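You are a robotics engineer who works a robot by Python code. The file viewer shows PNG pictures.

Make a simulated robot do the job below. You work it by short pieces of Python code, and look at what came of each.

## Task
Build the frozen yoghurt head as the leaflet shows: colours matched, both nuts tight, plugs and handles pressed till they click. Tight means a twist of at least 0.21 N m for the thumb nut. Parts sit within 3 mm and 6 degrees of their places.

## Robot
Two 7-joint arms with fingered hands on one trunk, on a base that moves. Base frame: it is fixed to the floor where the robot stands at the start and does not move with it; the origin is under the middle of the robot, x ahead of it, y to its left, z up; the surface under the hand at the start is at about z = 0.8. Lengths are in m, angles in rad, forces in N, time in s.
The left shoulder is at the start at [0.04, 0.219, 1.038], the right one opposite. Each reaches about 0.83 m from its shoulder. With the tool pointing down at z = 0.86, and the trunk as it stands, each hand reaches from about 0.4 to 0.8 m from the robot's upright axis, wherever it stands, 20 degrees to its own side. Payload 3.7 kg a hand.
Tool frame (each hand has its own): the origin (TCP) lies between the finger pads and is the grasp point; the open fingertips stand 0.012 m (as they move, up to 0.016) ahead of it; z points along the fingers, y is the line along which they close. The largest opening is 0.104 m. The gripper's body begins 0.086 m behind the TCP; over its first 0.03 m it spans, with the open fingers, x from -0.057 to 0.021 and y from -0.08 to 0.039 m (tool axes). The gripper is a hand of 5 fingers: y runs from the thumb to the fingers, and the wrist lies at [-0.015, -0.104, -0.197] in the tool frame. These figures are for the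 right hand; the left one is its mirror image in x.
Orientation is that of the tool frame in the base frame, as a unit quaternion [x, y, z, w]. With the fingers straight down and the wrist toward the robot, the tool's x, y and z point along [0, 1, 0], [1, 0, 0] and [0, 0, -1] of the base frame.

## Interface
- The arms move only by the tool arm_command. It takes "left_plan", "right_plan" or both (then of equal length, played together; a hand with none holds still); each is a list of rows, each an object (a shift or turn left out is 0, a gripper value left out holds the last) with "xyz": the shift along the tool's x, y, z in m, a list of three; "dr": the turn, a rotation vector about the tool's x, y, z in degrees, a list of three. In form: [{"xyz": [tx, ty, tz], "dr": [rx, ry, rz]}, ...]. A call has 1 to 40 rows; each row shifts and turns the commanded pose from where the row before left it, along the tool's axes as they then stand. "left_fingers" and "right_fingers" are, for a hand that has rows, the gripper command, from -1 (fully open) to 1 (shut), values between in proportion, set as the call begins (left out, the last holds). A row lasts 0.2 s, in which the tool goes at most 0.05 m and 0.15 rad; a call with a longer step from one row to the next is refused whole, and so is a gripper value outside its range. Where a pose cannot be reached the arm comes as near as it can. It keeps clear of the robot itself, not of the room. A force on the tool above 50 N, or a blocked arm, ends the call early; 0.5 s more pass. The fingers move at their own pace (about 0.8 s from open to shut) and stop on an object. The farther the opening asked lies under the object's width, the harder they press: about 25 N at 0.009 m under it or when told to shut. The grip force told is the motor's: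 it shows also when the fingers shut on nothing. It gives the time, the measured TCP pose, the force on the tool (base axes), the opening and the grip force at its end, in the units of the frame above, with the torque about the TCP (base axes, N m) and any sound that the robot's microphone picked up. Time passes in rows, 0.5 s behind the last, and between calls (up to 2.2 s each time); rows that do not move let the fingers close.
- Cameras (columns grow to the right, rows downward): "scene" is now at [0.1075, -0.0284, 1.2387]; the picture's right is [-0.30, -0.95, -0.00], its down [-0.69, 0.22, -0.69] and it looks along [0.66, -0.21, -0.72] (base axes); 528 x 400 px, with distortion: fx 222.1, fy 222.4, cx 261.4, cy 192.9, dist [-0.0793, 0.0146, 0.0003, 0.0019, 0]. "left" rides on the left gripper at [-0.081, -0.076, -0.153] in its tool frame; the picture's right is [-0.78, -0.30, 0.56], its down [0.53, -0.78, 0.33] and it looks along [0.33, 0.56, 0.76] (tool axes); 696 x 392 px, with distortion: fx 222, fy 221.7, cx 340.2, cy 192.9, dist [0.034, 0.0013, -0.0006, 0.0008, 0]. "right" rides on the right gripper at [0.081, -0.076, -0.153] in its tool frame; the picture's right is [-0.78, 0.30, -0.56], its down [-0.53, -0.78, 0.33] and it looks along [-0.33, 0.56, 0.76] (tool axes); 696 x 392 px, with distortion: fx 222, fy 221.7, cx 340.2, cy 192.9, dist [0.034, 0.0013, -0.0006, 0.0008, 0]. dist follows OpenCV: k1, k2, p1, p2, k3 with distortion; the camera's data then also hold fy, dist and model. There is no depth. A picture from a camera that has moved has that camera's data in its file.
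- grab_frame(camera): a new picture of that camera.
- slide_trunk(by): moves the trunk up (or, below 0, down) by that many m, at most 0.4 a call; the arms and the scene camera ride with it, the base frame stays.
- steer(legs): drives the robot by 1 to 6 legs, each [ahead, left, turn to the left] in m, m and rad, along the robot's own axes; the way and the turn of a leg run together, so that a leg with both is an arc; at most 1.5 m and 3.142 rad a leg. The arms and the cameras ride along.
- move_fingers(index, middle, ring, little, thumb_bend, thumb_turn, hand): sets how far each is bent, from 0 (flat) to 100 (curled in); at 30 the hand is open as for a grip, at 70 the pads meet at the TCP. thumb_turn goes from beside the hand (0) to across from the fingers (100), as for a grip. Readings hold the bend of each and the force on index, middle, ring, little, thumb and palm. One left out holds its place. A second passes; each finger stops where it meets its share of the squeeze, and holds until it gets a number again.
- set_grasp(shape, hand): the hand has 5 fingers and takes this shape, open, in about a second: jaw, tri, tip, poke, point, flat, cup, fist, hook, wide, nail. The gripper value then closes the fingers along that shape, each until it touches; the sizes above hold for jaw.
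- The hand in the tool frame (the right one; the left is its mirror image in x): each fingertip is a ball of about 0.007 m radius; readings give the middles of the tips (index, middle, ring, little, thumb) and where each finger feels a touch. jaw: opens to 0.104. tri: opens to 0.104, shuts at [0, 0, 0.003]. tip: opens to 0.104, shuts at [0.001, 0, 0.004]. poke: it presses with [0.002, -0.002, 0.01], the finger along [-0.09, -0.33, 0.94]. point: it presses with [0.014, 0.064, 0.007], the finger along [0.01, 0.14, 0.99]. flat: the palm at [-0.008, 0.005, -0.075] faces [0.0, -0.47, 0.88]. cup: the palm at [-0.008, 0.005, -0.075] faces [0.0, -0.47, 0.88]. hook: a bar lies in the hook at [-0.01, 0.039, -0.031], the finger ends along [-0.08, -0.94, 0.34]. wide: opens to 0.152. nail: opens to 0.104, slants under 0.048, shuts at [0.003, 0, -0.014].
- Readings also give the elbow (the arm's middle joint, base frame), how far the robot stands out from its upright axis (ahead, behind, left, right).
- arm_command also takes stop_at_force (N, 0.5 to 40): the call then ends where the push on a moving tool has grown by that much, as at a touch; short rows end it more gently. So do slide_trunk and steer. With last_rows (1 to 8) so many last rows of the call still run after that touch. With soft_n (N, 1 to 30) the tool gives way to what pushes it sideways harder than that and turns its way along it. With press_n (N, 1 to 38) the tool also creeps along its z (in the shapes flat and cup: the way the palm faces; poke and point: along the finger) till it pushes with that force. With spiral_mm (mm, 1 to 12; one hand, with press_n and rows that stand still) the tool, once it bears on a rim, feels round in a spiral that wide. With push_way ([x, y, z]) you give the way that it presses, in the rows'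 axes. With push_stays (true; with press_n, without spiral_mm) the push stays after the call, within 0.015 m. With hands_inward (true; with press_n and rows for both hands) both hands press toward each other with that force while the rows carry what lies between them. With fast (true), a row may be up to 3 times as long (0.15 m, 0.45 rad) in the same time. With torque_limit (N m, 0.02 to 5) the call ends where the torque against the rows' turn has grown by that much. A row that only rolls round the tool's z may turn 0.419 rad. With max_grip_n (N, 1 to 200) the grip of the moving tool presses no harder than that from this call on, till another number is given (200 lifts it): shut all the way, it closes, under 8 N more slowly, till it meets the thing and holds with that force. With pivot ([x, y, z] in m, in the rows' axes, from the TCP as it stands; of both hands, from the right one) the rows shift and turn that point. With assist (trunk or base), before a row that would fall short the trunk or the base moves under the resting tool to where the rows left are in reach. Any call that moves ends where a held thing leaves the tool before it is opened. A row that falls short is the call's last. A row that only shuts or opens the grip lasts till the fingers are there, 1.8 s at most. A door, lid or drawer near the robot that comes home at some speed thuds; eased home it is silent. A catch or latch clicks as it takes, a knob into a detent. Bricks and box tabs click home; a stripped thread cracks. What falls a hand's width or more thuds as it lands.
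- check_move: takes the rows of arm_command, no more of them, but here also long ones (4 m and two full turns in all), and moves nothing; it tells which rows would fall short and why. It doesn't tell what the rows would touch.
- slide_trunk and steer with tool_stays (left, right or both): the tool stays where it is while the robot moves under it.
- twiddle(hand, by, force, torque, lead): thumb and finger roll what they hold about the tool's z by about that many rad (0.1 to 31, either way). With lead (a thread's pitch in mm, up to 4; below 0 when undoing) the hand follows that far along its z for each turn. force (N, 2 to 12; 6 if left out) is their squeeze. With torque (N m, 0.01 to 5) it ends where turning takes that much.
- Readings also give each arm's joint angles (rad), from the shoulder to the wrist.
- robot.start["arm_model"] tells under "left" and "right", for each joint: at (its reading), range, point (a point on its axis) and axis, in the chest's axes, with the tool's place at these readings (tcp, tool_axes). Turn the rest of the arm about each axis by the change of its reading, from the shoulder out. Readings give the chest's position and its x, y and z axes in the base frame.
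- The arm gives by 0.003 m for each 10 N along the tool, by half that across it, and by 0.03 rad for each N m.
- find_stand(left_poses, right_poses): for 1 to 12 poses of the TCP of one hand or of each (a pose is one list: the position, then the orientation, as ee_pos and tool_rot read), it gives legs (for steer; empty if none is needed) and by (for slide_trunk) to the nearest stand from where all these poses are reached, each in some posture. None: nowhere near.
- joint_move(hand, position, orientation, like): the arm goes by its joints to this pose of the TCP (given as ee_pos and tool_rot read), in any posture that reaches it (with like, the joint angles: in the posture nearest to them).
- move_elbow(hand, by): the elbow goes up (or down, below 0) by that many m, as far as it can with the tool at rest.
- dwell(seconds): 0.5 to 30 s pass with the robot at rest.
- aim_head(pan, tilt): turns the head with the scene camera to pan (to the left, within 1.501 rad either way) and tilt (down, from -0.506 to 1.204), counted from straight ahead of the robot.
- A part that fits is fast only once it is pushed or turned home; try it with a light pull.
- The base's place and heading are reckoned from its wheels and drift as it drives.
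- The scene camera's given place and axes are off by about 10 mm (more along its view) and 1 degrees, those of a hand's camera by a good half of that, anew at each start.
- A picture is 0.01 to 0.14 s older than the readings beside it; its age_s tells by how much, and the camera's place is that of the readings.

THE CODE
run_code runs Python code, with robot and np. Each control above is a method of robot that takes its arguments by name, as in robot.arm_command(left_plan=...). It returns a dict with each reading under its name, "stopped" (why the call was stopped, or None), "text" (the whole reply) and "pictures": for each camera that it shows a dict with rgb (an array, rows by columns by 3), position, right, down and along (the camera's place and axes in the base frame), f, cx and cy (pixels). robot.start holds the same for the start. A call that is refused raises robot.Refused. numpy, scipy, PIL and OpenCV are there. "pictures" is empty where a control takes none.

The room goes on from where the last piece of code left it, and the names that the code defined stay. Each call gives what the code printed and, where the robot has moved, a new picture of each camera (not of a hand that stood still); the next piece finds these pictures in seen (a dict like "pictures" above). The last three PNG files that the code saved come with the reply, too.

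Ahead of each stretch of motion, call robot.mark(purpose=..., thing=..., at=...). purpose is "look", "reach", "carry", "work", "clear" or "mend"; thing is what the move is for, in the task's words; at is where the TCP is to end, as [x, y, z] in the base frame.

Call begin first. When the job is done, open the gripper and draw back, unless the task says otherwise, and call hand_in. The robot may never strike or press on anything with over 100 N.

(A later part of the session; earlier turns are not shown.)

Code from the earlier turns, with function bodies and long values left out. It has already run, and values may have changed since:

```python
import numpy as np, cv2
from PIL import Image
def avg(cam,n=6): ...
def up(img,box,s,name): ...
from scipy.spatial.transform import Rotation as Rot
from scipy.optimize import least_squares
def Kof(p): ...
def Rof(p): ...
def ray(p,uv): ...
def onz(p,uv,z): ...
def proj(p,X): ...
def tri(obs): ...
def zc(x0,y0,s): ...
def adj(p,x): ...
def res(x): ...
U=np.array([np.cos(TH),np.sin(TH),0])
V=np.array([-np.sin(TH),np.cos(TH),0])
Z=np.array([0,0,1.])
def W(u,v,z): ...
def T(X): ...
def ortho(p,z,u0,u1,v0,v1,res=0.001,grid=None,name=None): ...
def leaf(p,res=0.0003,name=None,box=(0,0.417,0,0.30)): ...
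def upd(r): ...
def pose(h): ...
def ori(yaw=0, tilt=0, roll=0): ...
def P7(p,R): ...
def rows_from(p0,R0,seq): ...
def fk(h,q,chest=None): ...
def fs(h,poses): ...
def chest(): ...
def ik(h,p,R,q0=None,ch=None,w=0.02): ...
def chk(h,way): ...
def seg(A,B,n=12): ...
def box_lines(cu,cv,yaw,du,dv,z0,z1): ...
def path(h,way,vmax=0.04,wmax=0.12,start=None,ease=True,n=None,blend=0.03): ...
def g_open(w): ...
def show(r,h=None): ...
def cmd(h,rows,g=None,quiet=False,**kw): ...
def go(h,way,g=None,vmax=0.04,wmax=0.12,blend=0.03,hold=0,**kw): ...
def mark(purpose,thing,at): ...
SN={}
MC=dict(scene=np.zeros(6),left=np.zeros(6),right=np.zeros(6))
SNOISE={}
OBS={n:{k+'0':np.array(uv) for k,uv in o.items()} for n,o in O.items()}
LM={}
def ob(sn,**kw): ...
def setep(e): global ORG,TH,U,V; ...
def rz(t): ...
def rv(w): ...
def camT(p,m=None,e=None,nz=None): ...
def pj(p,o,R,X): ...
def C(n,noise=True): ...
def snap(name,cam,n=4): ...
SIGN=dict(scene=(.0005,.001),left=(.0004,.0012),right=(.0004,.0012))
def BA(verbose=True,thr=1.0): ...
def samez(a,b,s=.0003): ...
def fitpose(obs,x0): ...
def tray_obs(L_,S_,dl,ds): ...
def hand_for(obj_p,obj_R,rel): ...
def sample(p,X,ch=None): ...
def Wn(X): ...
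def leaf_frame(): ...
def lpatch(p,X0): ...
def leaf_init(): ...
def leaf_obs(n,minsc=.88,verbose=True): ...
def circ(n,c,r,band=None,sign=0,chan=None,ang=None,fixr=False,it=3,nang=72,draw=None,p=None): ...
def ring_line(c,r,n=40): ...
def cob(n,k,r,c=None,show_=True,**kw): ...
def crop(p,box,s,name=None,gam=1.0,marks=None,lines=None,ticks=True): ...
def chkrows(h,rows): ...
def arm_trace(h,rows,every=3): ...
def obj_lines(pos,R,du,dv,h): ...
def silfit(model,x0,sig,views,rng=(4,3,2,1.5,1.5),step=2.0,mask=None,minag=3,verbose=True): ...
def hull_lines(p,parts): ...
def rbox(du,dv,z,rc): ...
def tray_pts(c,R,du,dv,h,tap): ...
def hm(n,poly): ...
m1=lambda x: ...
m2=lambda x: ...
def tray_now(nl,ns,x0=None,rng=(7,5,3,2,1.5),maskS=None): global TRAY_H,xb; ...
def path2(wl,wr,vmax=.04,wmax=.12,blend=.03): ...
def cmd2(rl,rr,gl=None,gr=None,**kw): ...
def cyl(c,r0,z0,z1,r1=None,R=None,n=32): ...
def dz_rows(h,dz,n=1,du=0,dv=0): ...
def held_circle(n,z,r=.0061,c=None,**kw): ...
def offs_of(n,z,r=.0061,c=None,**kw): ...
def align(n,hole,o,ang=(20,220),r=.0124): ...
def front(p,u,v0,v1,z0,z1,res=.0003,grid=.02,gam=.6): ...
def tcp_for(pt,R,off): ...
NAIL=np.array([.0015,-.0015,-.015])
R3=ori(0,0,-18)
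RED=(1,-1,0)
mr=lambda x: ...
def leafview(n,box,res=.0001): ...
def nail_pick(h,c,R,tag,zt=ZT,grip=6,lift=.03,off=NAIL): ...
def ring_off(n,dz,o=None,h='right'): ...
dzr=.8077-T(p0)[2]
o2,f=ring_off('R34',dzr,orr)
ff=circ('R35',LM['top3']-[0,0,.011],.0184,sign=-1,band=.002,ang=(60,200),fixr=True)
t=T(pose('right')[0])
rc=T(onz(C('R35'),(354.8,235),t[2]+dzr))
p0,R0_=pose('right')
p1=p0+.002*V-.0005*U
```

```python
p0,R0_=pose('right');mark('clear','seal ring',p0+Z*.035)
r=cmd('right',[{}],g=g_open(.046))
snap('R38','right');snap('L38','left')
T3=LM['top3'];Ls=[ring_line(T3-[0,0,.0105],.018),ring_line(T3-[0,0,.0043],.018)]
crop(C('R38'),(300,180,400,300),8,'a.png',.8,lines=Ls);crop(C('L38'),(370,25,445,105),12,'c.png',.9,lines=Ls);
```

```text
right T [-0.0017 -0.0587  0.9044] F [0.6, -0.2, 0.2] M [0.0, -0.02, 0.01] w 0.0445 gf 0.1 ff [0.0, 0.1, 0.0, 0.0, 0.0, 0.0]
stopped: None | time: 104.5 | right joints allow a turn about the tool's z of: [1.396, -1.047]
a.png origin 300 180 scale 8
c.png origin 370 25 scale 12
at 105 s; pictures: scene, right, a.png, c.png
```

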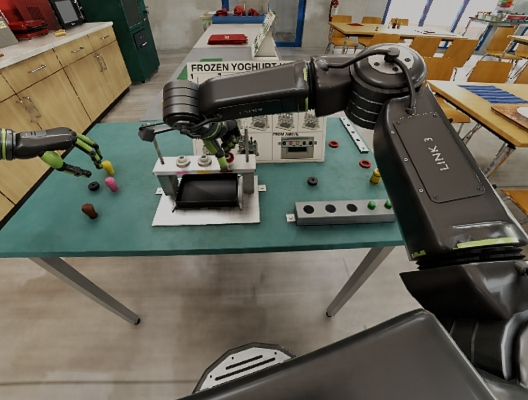

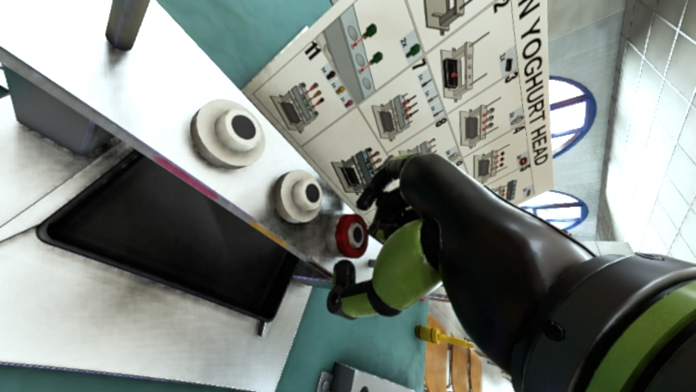

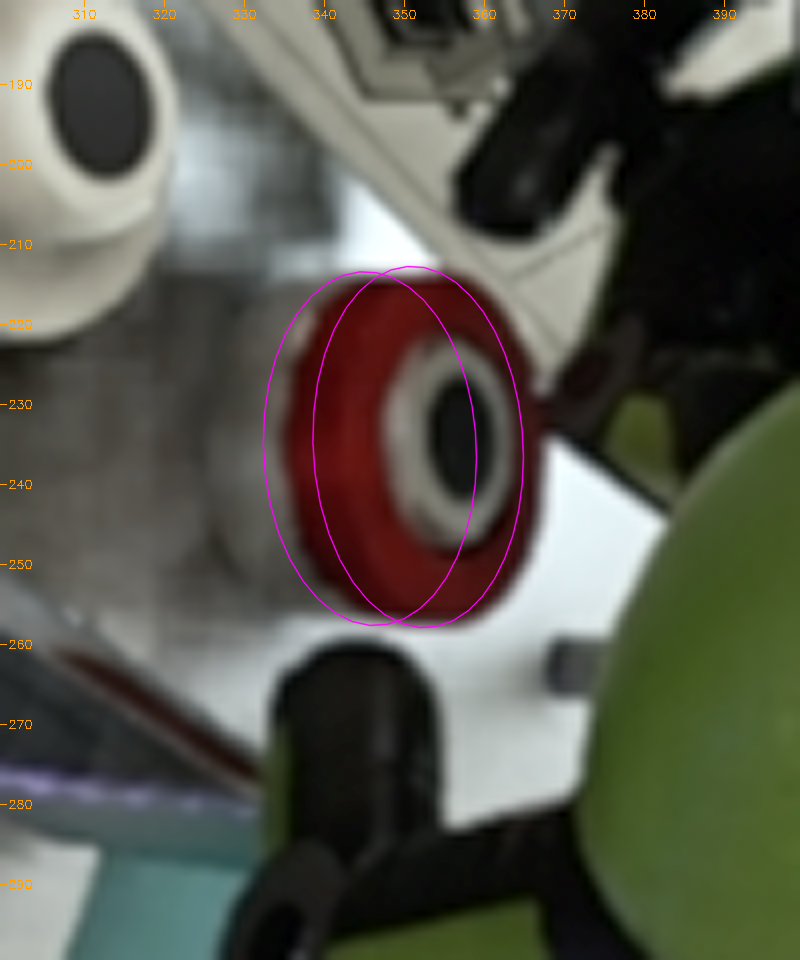

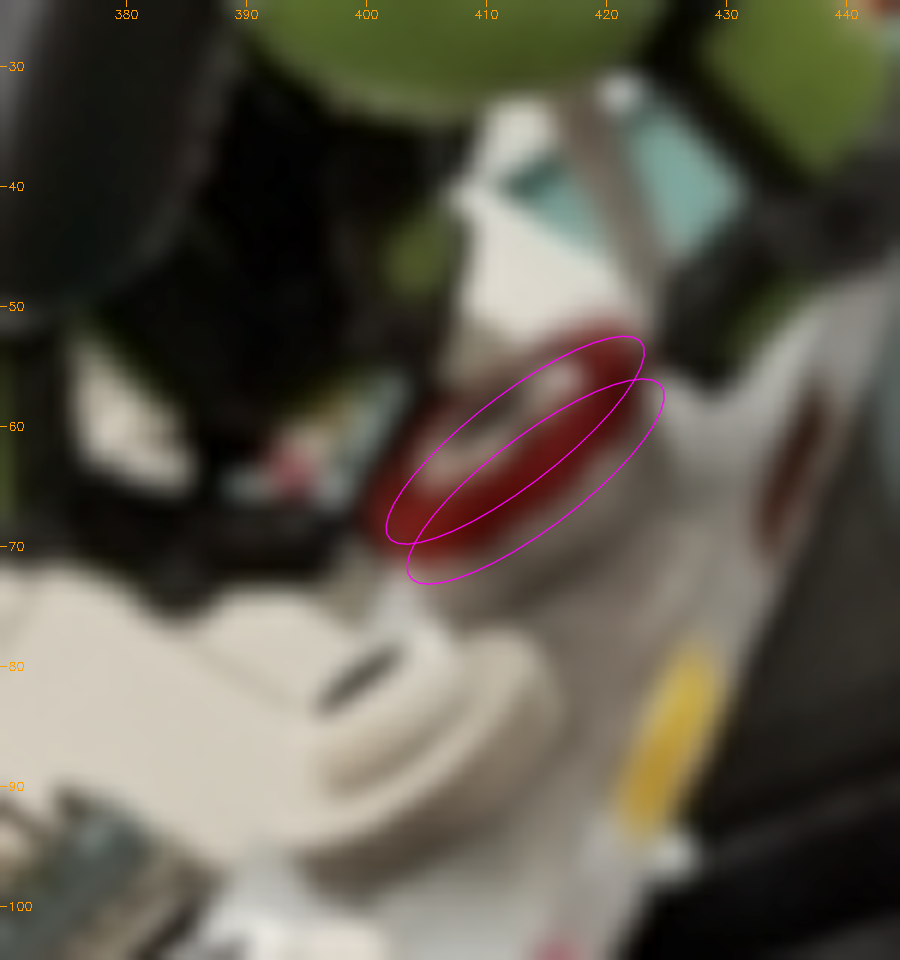

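```python
g2=T(onz(C('S32'),(364,163.5),.805));print(g2)
mr2=lambda x:[(cyl((x[0],x[1],.802),.018,0,.0055),RED,-1)]
x2=silfit(mr2,g2[:2],[.005,.005],[C(n) for n in('R6','S6','S0','S32')],step=1.5)
x3=silfit(mr2,LM['ring3'][:2],[.005,.005],[C(n) for n in('R6','R0','S0','R19','R25','S6')],step=1.5)
YEL=(.5,.5,-1)
def piston(c,ch,sg,rb=.0125,hb=.036,rs=.005,hs=.09,rt=.0037,ht=.105,R=None): return [(cyl(c,rb,0,hb,R=R),ch,sg),(cyl(c,rs,hb,hs,R=R),ch,sg),(cyl(c,rt,hs,ht,R=R),ch,sg)]
mp=lambda x:piston((x[0],x[1],.801),YEL,-1,*x[2:])
yt=LM['ytop'];xp=silfit(mp,[yt[0],yt[1],.0125,.036,.005,.09,.0037,.106],[.003,.003,.002,.005,.001,.005,.001,.005],[C(n) for n in('R0','S0','S6','R35','R36')],step=1.5)
ims=[crop(C(n),bx,8,lines=hull_lines(C(n),mp(xp))) for n,bx in(('R0',(325,320,385,370)),('S0',(390,170,450,220)),('R35',(400,310,460,360)))];Image.fromarray(np.hstack(ims)).save('a.png')
p0,R0_=pose('right')
for yaw in(35,-70):
    Ry=ori(yaw);way=[(p0+Z*.03+.003*V,R3),(W(-.09,-.065,.94),R3),(W(-.07,-.25,.95),ori(yaw/3,0,-8)),(tcp_for((x2[0],x2[1],.95),Ry,NAIL),Ry),(tcp_for((x2[0],x2[1],.81),Ry,NAIL),Ry)]
    rows=path('right',way);print(yaw,chkrows('right',rows));arm_trace('right',rows,5)
```

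```text
[ 0.0948 -0.4869  0.805 ]
fit [ 0.0971 -0.4895] 
  sd [0.0003 0.0002] pts 94 inl 94
fit [ 0.212  -0.4147] 
  sd [0.0002 0.0002] pts 157 inl 142
fit [ 0.0111 -0.4845  0.0128  0.0439  0.0058  0.0892  0.0036  0.1062] 
  sd [0.0001 0.0002 0.0001 0.0004 0.0001 0.0019 0.0002 0.0004] pts 323 inl 274
35 right hand would fall short: row 14, 15, 16 (row 14: joint 7 at its end (1 is at the shoulder); short by 0.031 m and 0.052 rad; another posture of the arm reaches the last pose; with assist the robot looks for a place from which the rows are in reach)
right fingertips at the last pose, as now bent (base frame): [[0.443, -0.55, 0.807], [0.414, -0.572, 0.84], [0.416, -0.588, 0.849], [0.421, -0.599, 0.856], [0.386, -0.572, 0.807]]
0 tcp [-0.002 -0.057  0.922] q [ 1.96  0.23 -1.84  1.51 -1.86  1.63 -1.77] e 0.0000 elb [-0.16 -0.3   1.15] wr [-0.11 -0.01  1.11]
5 tcp [-0.08  -0.159  0.945] q [ 2.08  0.66 -1.77  2.1  -1.82  1.65 -1.69] e 0.0000 elb [-0.19 -0.43  1.16] wr [-0.19 -0.14  1.14]
10 tcp [-0.011 -0.334  0.945] q [ 2.06  1.31 -1.78  1.99 -1.77  1.28 -2.56] e 0.0000 elb [-0.29 -0.59  1.08] wr [-0.11 -0.37  1.14]
15 tcp [ 0.096 -0.485  0.926] q [ 2.49  1.28 -2.49  1.57 -1.57  0.85 -3.  ] e 0.0288 elb [-0.31 -0.59  1.11] wr [-0.03 -0.49  1.11]
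19 tcp [ 0.099 -0.49   0.795] q [ 2.19  1.26 -2.57  1.53 -1.65  0.49 -3.  ] e 0.0233 elb [-0.29 -0.58  1.09] wr [-0.03 -0.5   0.98]
-70 every row is in reach
right fingertips at the last pose, as now bent (base frame): [[0.416, -0.593, 0.807], [0.403, -0.56, 0.84], [0.386, -0.557, 0.849], [0.374, -0.559, 0.856], [0.41, -0.532, 0.807]]
0 tcp [-0.002 -0.057  0.922] q [ 1.96  0.23 -1.84  1.51 -1.86  1.63 -1.77] e 0.0000 elb [-0.16 -0.3   1.15] wr [-0.11 -0.01  1.11]
5 tcp [-0.08  -0.159  0.945] q [ 2.08  0.55 -1.8   2.   -1.75  1.8  -1.41] e 0.0000 elb [-0.18 -0.4   1.17] wr [-0.18 -0.11  1.14]
10 tcp [-0.012 -0.335  0.945] q [ 2.11  0.99 -1.9   1.92 -1.89  1.82 -1.42] e 0.0000 elb [-0.23 -0.52  1.13] wr [-0.09 -0.26  1.14]
15 tcp [ 0.093 -0.487  0.926] q [ 2.    0.99 -1.97  1.29 -1.98  1.69 -1.46] e 0.0000 elb [-0.22 -0.52  1.11] wr [ 0.04 -0.39  1.12]
19 tcp [ 0.096 -0.491  0.795] q [ 1.75  0.99 -2.02  1.29 -2.03  1.46 -1.29] e 0.0000 elb [-0.21 -0.52  1.06] wr [ 0.05 -0.4   0.99]
at 105 s; pictures: scene, a.png
```

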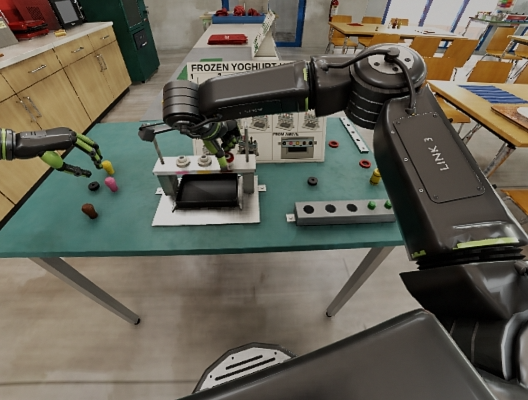

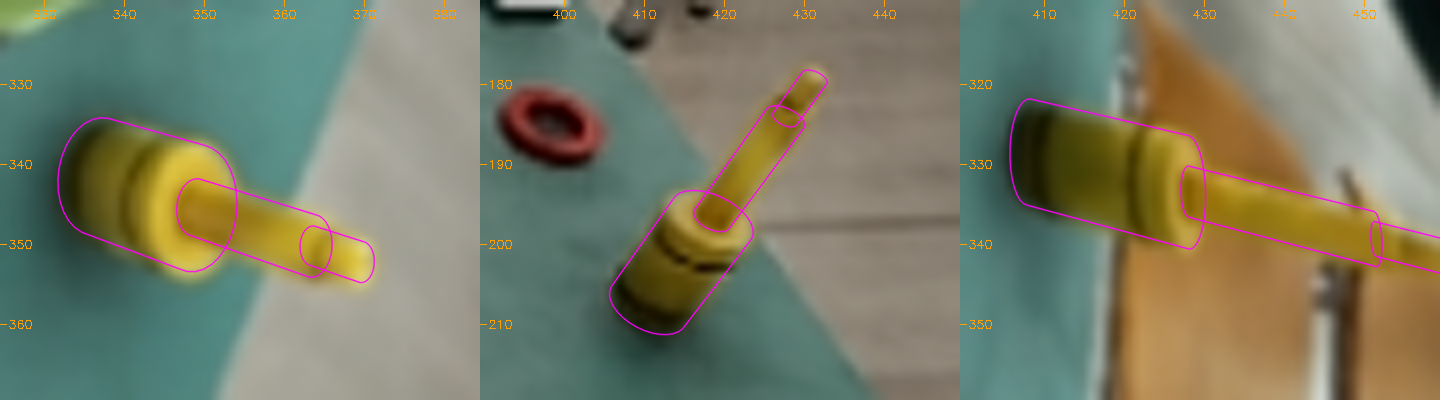

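```python
Ry=ori(-78);mark('reach','seal ring',tcp_for((x2[0],x2[1],.81),Ry,NAIL))
way=[(p0+Z*.03+.003*V,R3),(W(-.09,-.065,.94),R3),(W(-.07,-.25,.95),ori(-26,0,-8)),(tcp_for((x2[0],x2[1],.955),Ry,NAIL),Ry),(tcp_for((x2[0],x2[1],.84),Ry,NAIL),Ry)]
r=go('right',way,blend=.03,wmax=.13)
snap('R39','right');snap('S39','scene');snap('L39','left')
xx=silfit(mr2,x2,[.005,.005],[C('R39')],step=1.5);f=circ('R39',[x2[0],x2[1],.8077],.011,sign=1,chan=(1,0,0),band=.003);print(f['c'],f['inl'])
crop(C('R39'),(290,190,390,290),8,'a.png',.9,lines=[ring_line(f['c'],.011)]);crop(C('L39'),(370,35,445,135),10,'c.png',.9);
```

```text
right T [ 0.0931 -0.4916  0.8229] F [0.1, -0.3, -0.1] M [0.01, 0.01, 0.04] w 0.0445 gf 0.1 ff [0.0, 0.0, 0.1, 0.0, 0.0, 0.0]
stopped: None | time: 109.4 | right joints allow a turn about the tool's z of: [0.873, -1.571]
fit [ 0.0958 -0.4902] 
  sd [0.0001 0.0001] pts 76 inl 61
[ 0.0957 -0.4903  0.8077] 71
a.png origin 290 190 scale 8
c.png origin 370 35 scale 10
at 109 s; pictures: scene, right, a.png, c.png
```

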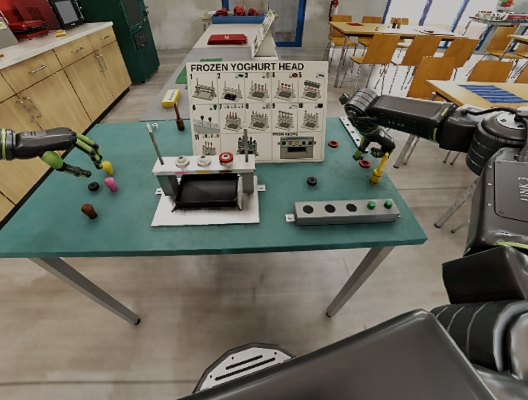

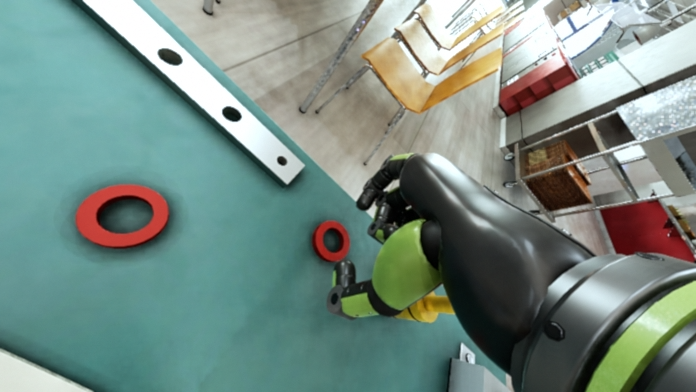

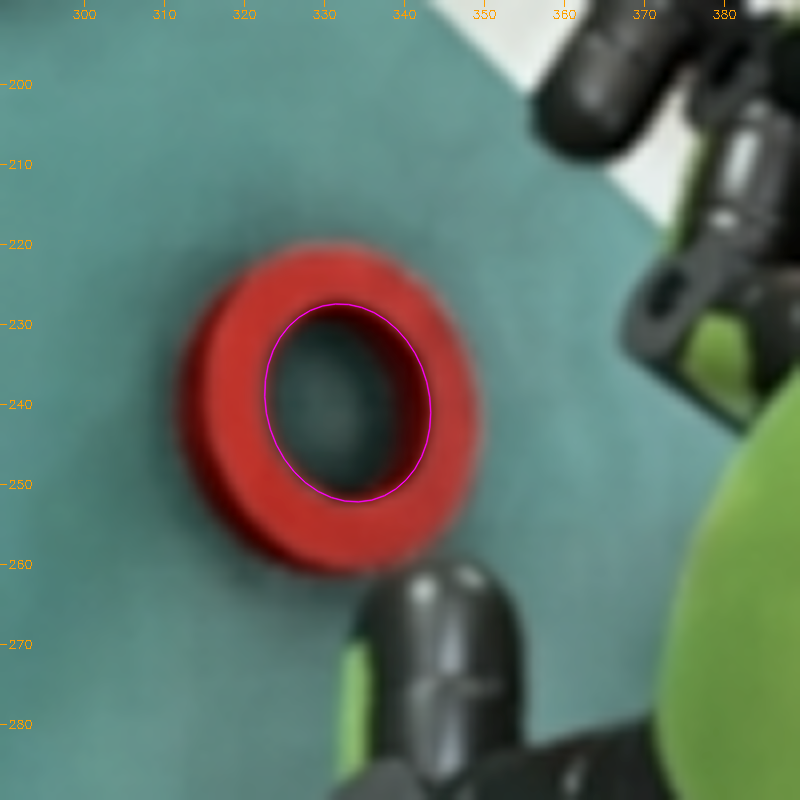

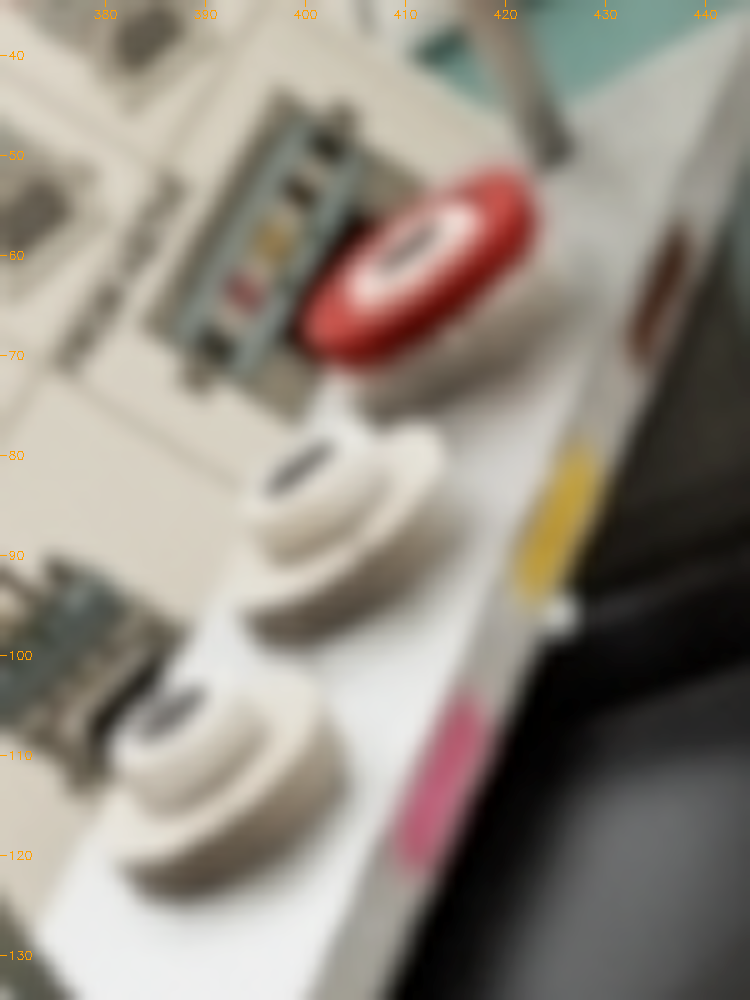

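```python
ZT=.801
r=nail_pick('right',f['c'][:2],Ry,'R40',zt=.8015)
if 'R40b' in SN and min(r['right_finger forces'][i] for i in(0,4))>2:
    p0,R0_=pose('right');dzr=.8077-T(p0)[2];orr,f=ring_off('R40b',dzr,f['c']-T(p0));print(orr,f['inl'],f['uv']);uvr=f['uv']
    T2=LM['top2'];mark('carry','seal ring',W(T2[0],T2[1],.9025))
    r=go('right',[(p0+Z*.024,Ry)],vmax=.008)
    snap('R41','right');o2,f=ring_off('R41',dzr,orr);print(o2,f['inl'],f['uv'])
    crop(C('R41'),(310,180,410,300),8,'a.png',.8)
```

```text
right T [ 0.0953 -0.4927  0.7933] F [-0.6, 0.1, 0.7] M [-0.07, -0.02, -0.02] w 0.0447 gf 0.1 ff [1.4, 0.0, 0.1, 0.0, 0.1, 0.0]
stopped: stopped in row 6 (right hand): the force on the tool changed by as much as was asked; the commanded pose now lies on the row's line, as far along as the tool got | time: 111.5 | right joints allow a turn about the tool's z of: [0.873, -1.396] | stopped in row 6 (right hand): the force on the tool changed by as much as was asked; the commanded pose now lies on the row's line, as far along as the tool got
right T [ 0.0952 -0.4922  0.793 ] F [-0.3, 0.9, 2.7] M [-0.01, 0.02, -0.06] w 0.0303 gf 5.5 ff [7.1, 0.0, 0.1, 0.0, 7.1, 0.0]
stopped: None | time: 113.4 | right joints allow a turn about the tool's z of: [0.873, -1.396]
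[0.0022, 0.0221, -0.014] [0.0025, -0.0245, -0.015]
[0.001  0.002  0.0147] 68 [354.9045 232.8016]
right T [ 0.0947 -0.4918  0.8161] F [0.1, -0.5, 0.1] M [-0.01, 0.03, 0.02] w 0.0299 gf 6.3 ff [5.9, 0.1, 0.1, 0.1, 5.8, 0.0]
stopped: None | time: 114.8 | right joints allow a turn about the tool's z of: [0.873, -1.571]
[0.0024 0.0009 0.0147] 56 [354.5692 232.5628]
a.png origin 310 180 scale 8
at 115 s; pictures: scene, right, a.png
```

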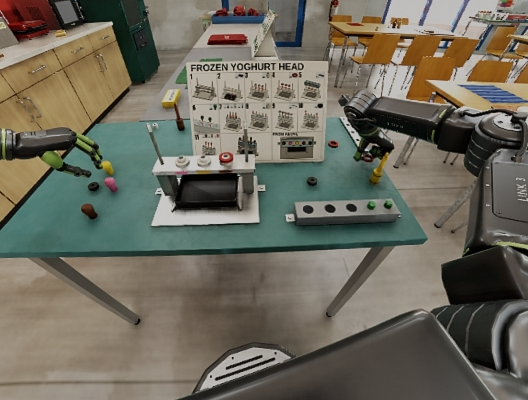

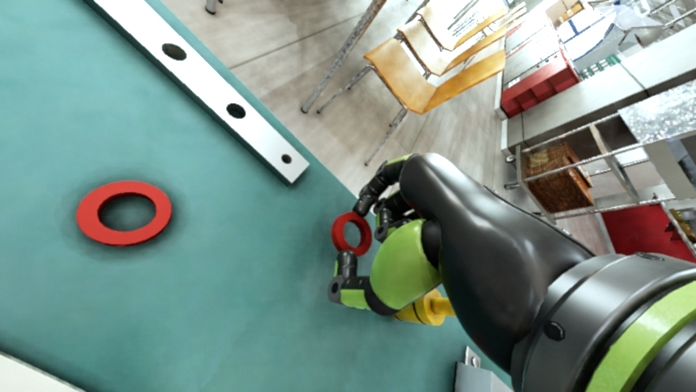

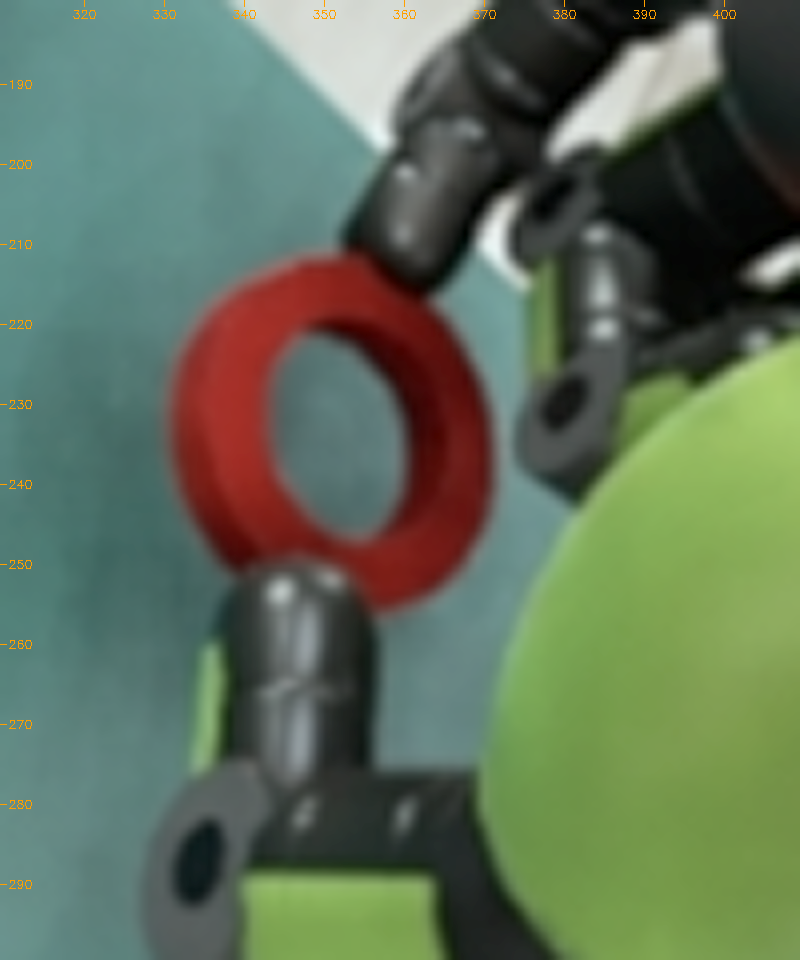

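```python
def tool_pt(n,uv,zt):
    """point in the tool frame seen at pixel uv, at tool z=zt (no reading noise)"""
    p=SN[n];h=p['cam'];m=MC[h];sx=1 if h=='right' else -1
    o0,R0=NOM[h];o=o0+R0@m[:3];R=R0@rv(m[3:]);x=cv2.undistortPointsIter(np.array([[uv]],float),Kof(p),np.array(p['dist'],float),None,None,(3,100,1e-9))[0,0]
    d=R@np.r_[x,1];return o+d*(zt-o[2])/d[2]
NOM={}
for h in('left','right'):
    os_,Rs_=[],[]
    for n,p in SN.items():
        if p['cam']==h:
            R=Rot.from_quat(p['st'][h+'_tool_rot']);os_.append(R.inv().apply(p['position']-np.array(p['st'][h+'_ee_pos'])));Rs_.append(R.inv()*Rot.from_matrix(Rof(p)))
    NOM[h]=(np.mean(os_,0),Rot.concatenate(Rs_).mean().as_matrix());print(h,NOM[h][0],np.std(os_,0),np.std([(Rot.from_matrix(NOM[h][1]).inv()*q).as_rotvec() for q in Rs_],0))
ot=tool_pt('R41',f['uv'],-.0135);print(ot)
R_=ori(0);p0,_=pose('right');T2=LM['top2']
way=[(p0+Z*.12,Ry),(W(-.075,-.26,.945),ori(-26)),(W(-.09,-.04,.945),R_),(tcp_for((T2[0],T2[1],.957),R_,ot),R_),(tcp_for((T2[0],T2[1],.935),R_,ot),R_)]
r=go('right',way,blend=.03,wmax=.13)
snap('R42','right');snap('L42','left')
def ring_align(n,key,ot):
    t=T(pose('right')[0]);p=C(n)
    cs=[(k,circ(n,LM[k],.006,sign=1,band=.003)) for k in('top1','top2','top3')];print([(k,np.round((c['c']-LM[k])[:2]*1000,1),c['inl']) for k,c in cs if c])
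    ff=circ(n,LM[key]-[0,0,.0105],.018,sign=-1,band=.002,ang=(60,210),fixr=True)
    z=T(pose('right')[0]+pose('right')[1].apply(ot))[2];fr=circ(n,T(pose('right')[0]+pose('right')[1].apply(ot)),.011,sign=1,chan=(1,-1,0),band=.003)
    print('map',LM[key],'flange',ff['c'],ff['inl'],'ring',fr['c'],fr['inl'],fr['uv'])
    crop(p,(300,195,390,280),11,'a.png',.8,lines=[ring_line(ff['c'],.018),ring_line(LM[key],.006),ring_line(fr['c'],.011),ring_line(fr['c'],.018)])
    return ff,fr
ff,fr=ring_align('R42','top2',ot);crop(C('L42'),(360,45,440,125),11,'c.png',.9,lines=[Wn(seg(T2,T2+[0,0,.03]))]);
```

```text
left [-0.082  -0.0765 -0.1529] [0.0009 0.0008 0.0004] [0.0014 0.0013 0.0014]
right [ 0.081  -0.0769 -0.1527] [0.0008 0.0008 0.0008] [0.0014 0.0016 0.0014]
[ 0.0016 -0.0002 -0.0135]
right T [-0.0021  0.0013  0.9202] F [0.2, 0.1, 0.1] M [0.0, 0.0, 0.02] w 0.0294 gf 6.3 ff [5.3, 0.1, 0.1, 0.1, 5.3, 0.1]
stopped: None | time: 120.0 | right joints allow a turn about the tool's z of: [1.396, -1.047]
[('top1', array([ 0. , -0.3]), 72), ('top2', array([0.7, 0.6]), 31), ('top3', array([0.5, 3.4]), 22)]
map [-0.005   0.0021  0.9176] flange [-0.0045  0.0012  0.9071] 55 ring [-0.0028  0.0043  0.9337] 30 [351.6934 231.8378]
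a.png origin 300 195 scale 11
c.png origin 360 45 scale 11
at 120 s; pictures: scene, right, a.png, c.png
```

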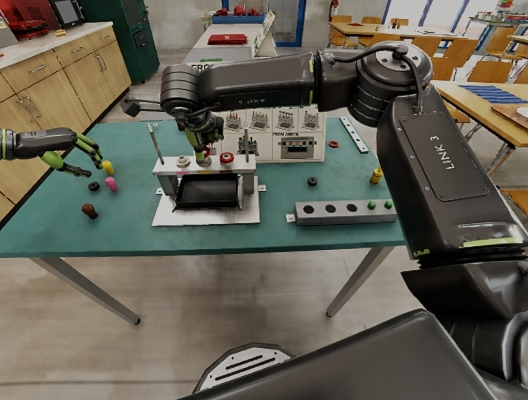

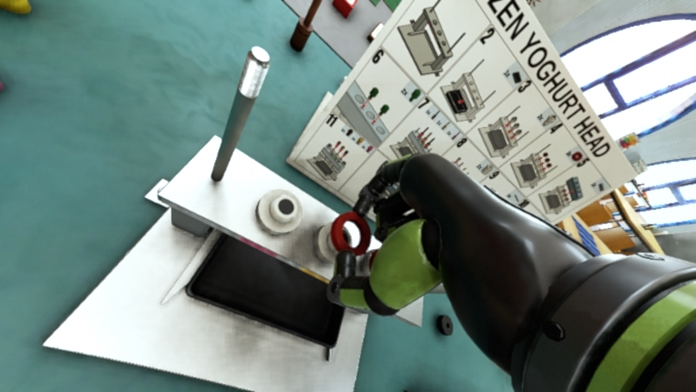

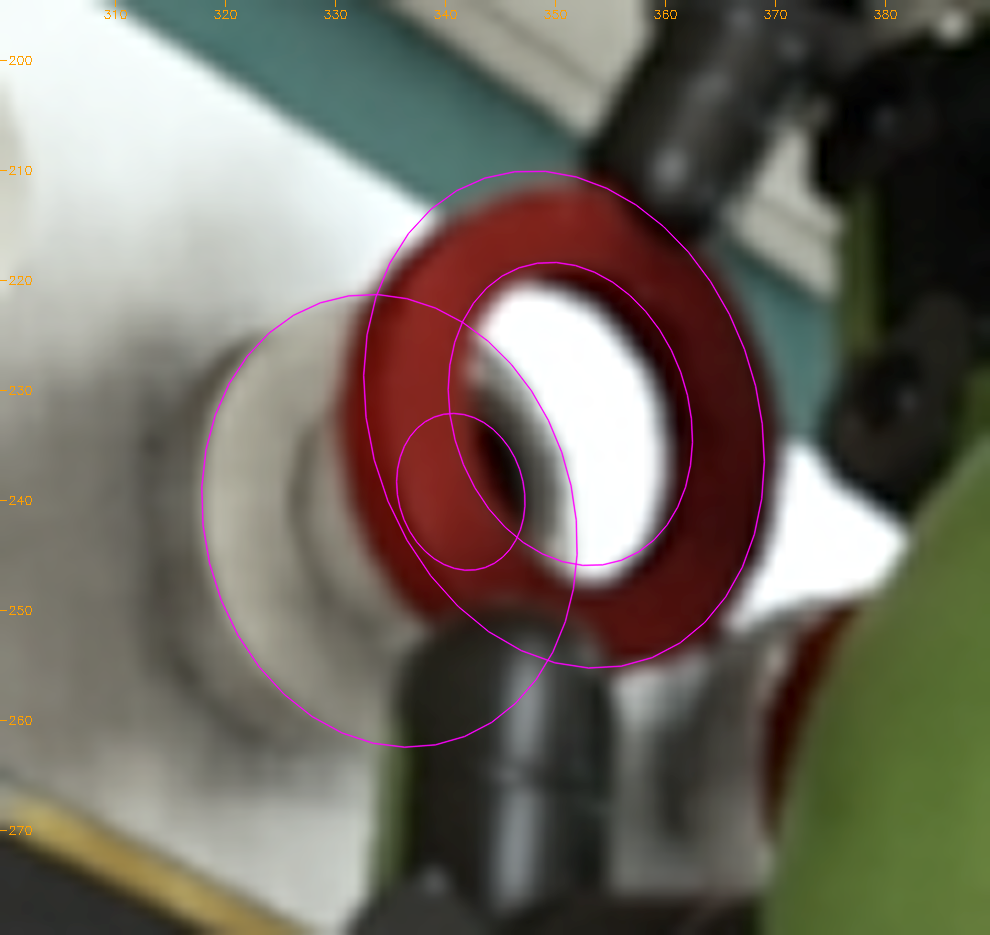

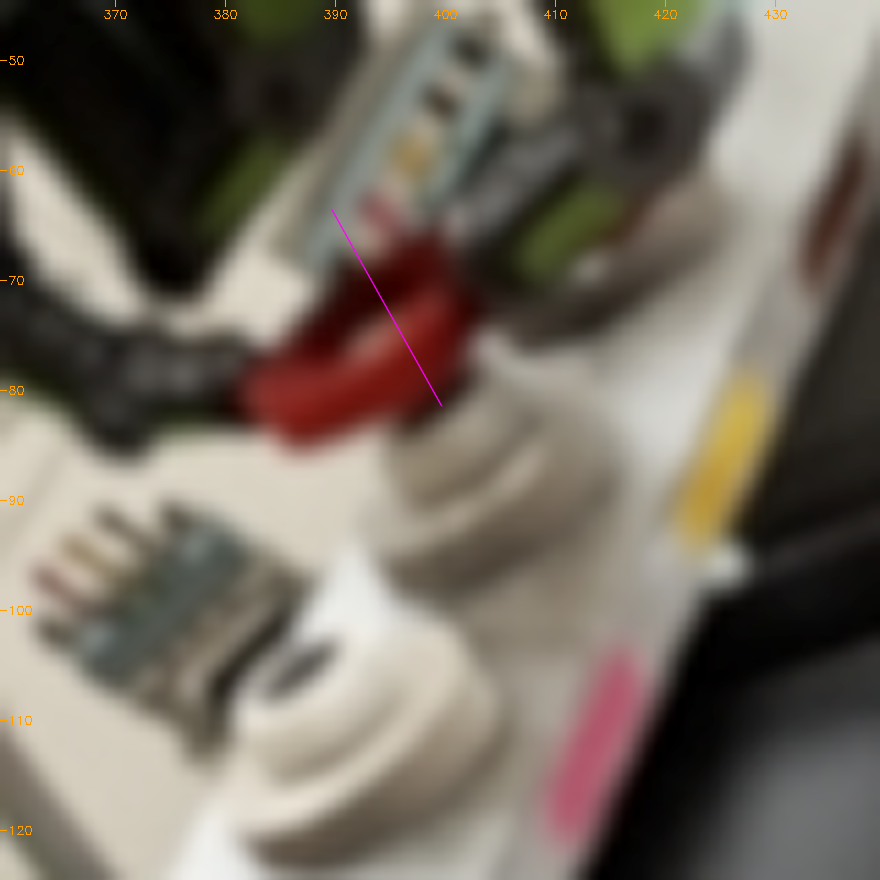

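```python
def tool_from_cam(n):
    p=C(n);h=p['cam'];m=MC[h];o0,R0=NOM[h];o=o0+R0@m[:3];Rc=R0@rv(m[3:]);Rt=Rof(p)@Rc.T
    return p['position']-Rt@o,Rot.from_matrix(Rt)
def refine(n,keys,r=.006,**kw):
    """settle one snapshot's pose noise against the map"""
    leaf_obs(n,verbose=False)
    for k in keys: cob(n,k,r,sign=1,band=.003,show_=False,**kw)
    ks=[k for k in OBS if n in OBS[k] and k in LM];p=SN[n];X=np.array([LM[k] for k in ks]);uv=np.array([OBS[k][n] for k in ks])
    if not ks: return
    def f(z): o,R=camT(p,nz=z);return np.r_[((pj(p,o,R,X)-uv)/.3).ravel(),z[:3]/.0007,z[3:]/.0013]
    s=least_squares(f,np.zeros(6),loss='soft_l1',x_scale=.001);SNOISE[n]=s.x;print(n,'refined on',len(ks),np.round(s.x*1000,1))
SIGN.update(left=(.0006,.0012),right=(.0006,.0012))
FING=[[(345,205),(352,190),(400,170),(400,250),(374,245),(374,215),(364,220),(352,214)],[(335,252),(345,246),(356,250),(360,300),(330,300)]]
def ring_align(n,key,zt=-.0135,keys=('top1',)):
    refine(n,keys);pt,Rt=tool_from_cam(n);c0=T(pt+Rt.apply([.0016,-.001,zt]))
    x=silfit(lambda x:[(cyl((x[0],x[1],c0[2]),.018,-.007,0),RED,-1)],c0[:2],[.003,.003],[hm(n,FING)],rng=(3,2,1.5),step=1.2,verbose=False)
    ff=circ(n,LM[key]-[0,0,.0105],.018,sign=-1,band=.002,ang=(60,210),fixr=True)
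    print('map',LM[key],'flange',ff['c'],ff['inl'],'ring',x,c0[2])
    crop(C(n),(300,195,390,280),11,'a.png',.8,lines=[ring_line(ff['c'],.018),ring_line(LM[key],.006),ring_line([*x,c0[2]],.011),ring_line([*x,c0[2]],.018),ring_line([*x,c0[2]-.007],.018)])
    return (LM[key][:2]+ff['c'][:2])/2-x,c0[2]
d,zr=ring_align('R42','top2');print(d)
```

```text
R42 refined on 17 [-0.   0.2 -0.  -0.4 -0.   1.1]
map [-0.005   0.0021  0.9176] flange [-0.0044  0.0015  0.9071] 55 ring [-0.0022  0.0019] 0.9332747698851435
a.png origin 300 195 scale 11
[-0.0025 -0.0001]
at 120 s; pictures: a.png
```

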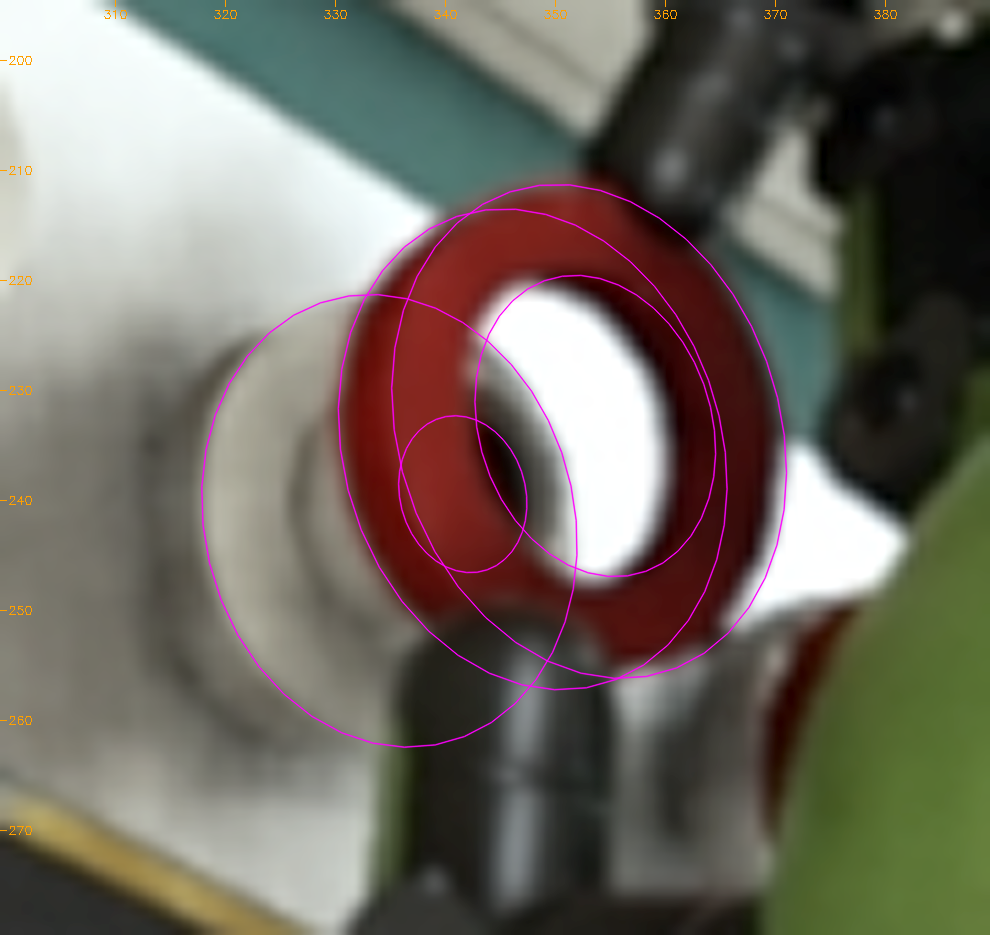

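```python
p0,R0_=pose('right');p1=p0+d[0]*U+d[1]*V
r=go('right',[(p1-Z*.005,R0_),(p1-Z*(zr-.9125),R0_)],vmax=.005,blend=.002,stop_at_force=3)
snap('R43','right');snap('L43','left')
crop(C('R43'),(300,180,400,300),8,'a.png',.8);crop(C('L43'),(360,45,440,125),11,'c.png',.9);
```

```text
right T [-0.0059  0.0008  0.9018] F [0.4, 0.1, 1.3] M [0.01, 0.02, -0.03] w 0.0295 gf 6.2 ff [5.9, 0.1, 0.1, 0.0, 5.8, 0.0]
stopped: stopped in row 6 (right hand): the force on the tool changed by as much as was asked; the commanded pose now lies on the row's line, as far along as the tool got | time: 121.9 | right joints allow a turn about the tool's z of: [1.396, -1.047] | stopped in row 6 (right hand): the force on the tool changed by as much as was asked; the commanded pose now lies on the row's line, as far along as the tool got
a.png origin 300 180 scale 8
c.png origin 360 45 scale 11
at 122 s; pictures: scene, right, a.png, c.png
```

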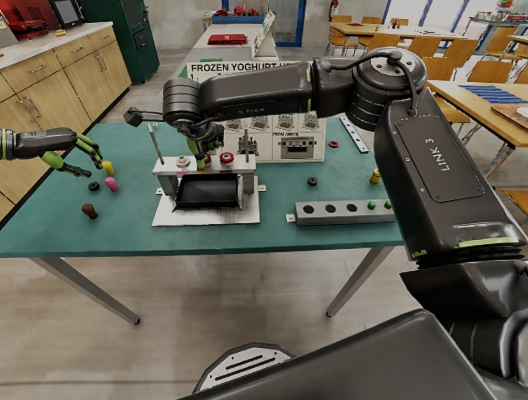

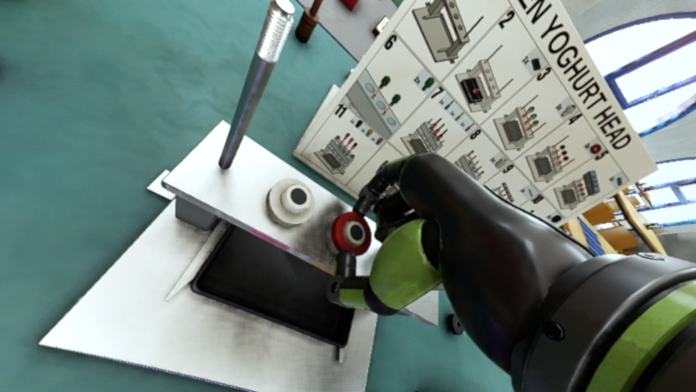

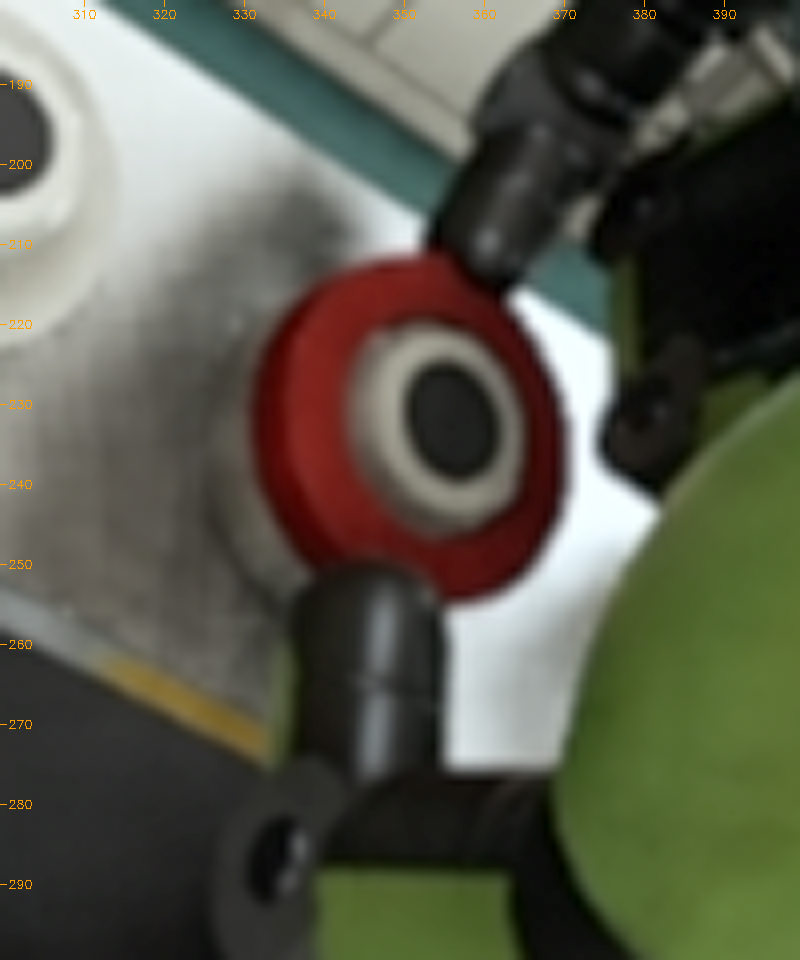

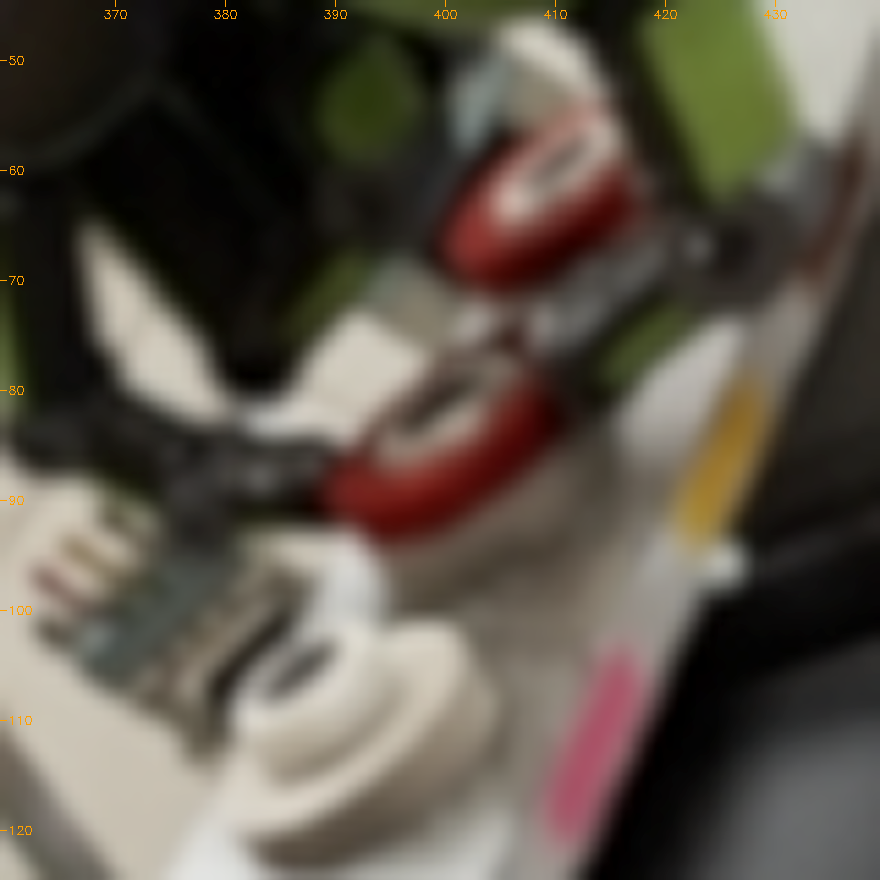

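```python
p0,R0_=pose('right');mark('clear','seal ring',p0+Z*.035)
r=cmd('right',[{}],g=g_open(.046))
R5=ori(5);G=tcp_for((x3[0],x3[1],.81),R5,NAIL)
way=[(p0+Z*.03,R0_),(W(-.09,-.04,.94),R_),(W(-.07,-.25,.945),R_),(W(.08,-.39,.95),R5),(G+Z*.085,R5),(G+Z*.03,R5)]
t=chkrows('right',path('right',way+[(G,R5)]));print(t)
if t.startswith('every'):
    mark('reach','seal ring',G);r=go('right',way,blend=.03)
    snap('R44','right');snap('S44','scene')
    f=circ('R44',[x3[0],x3[1],.8072],.011,sign=1,chan=(1,0,0),band=.004);print(f['c'],f['inl'])
    crop(C('R44'),(290,190,390,290),8,'a.png',.9,lines=[ring_line(f['c'],.011)])
```

```text
right T [-0.0057  0.0004  0.9017] F [0.2, 0.0, -0.2] M [0.02, 0.03, -0.01] w 0.0467 gf 0.2 ff [0.1, 0.0, 0.1, 0.0, 0.0, 0.1]
stopped: None | time: 123.2 | right joints allow a turn about the tool's z of: [1.396, -1.047]
every row is in reach
right fingertips at the last pose, as now bent (base frame): [[0.578, -0.523, 0.809], [0.542, -0.527, 0.843], [0.535, -0.542, 0.852], [0.533, -0.553, 0.859], [0.517, -0.513, 0.811]]
right T [ 0.2137 -0.418   0.8264] F [0.2, 0.2, -0.1] M [0.0, 0.01, 0.01] w 0.0467 gf 0.1 ff [0.1, 0.0, 0.1, 0.0, 0.1, 0.0]
stopped: None | time: 128.3 | right joints allow a turn about the tool's z of: [1.222, 0.0]
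[ 0.2118 -0.4163  0.8072] 71
a.png origin 290 190 scale 8
at 128 s; pictures: scene, right, a.png
```

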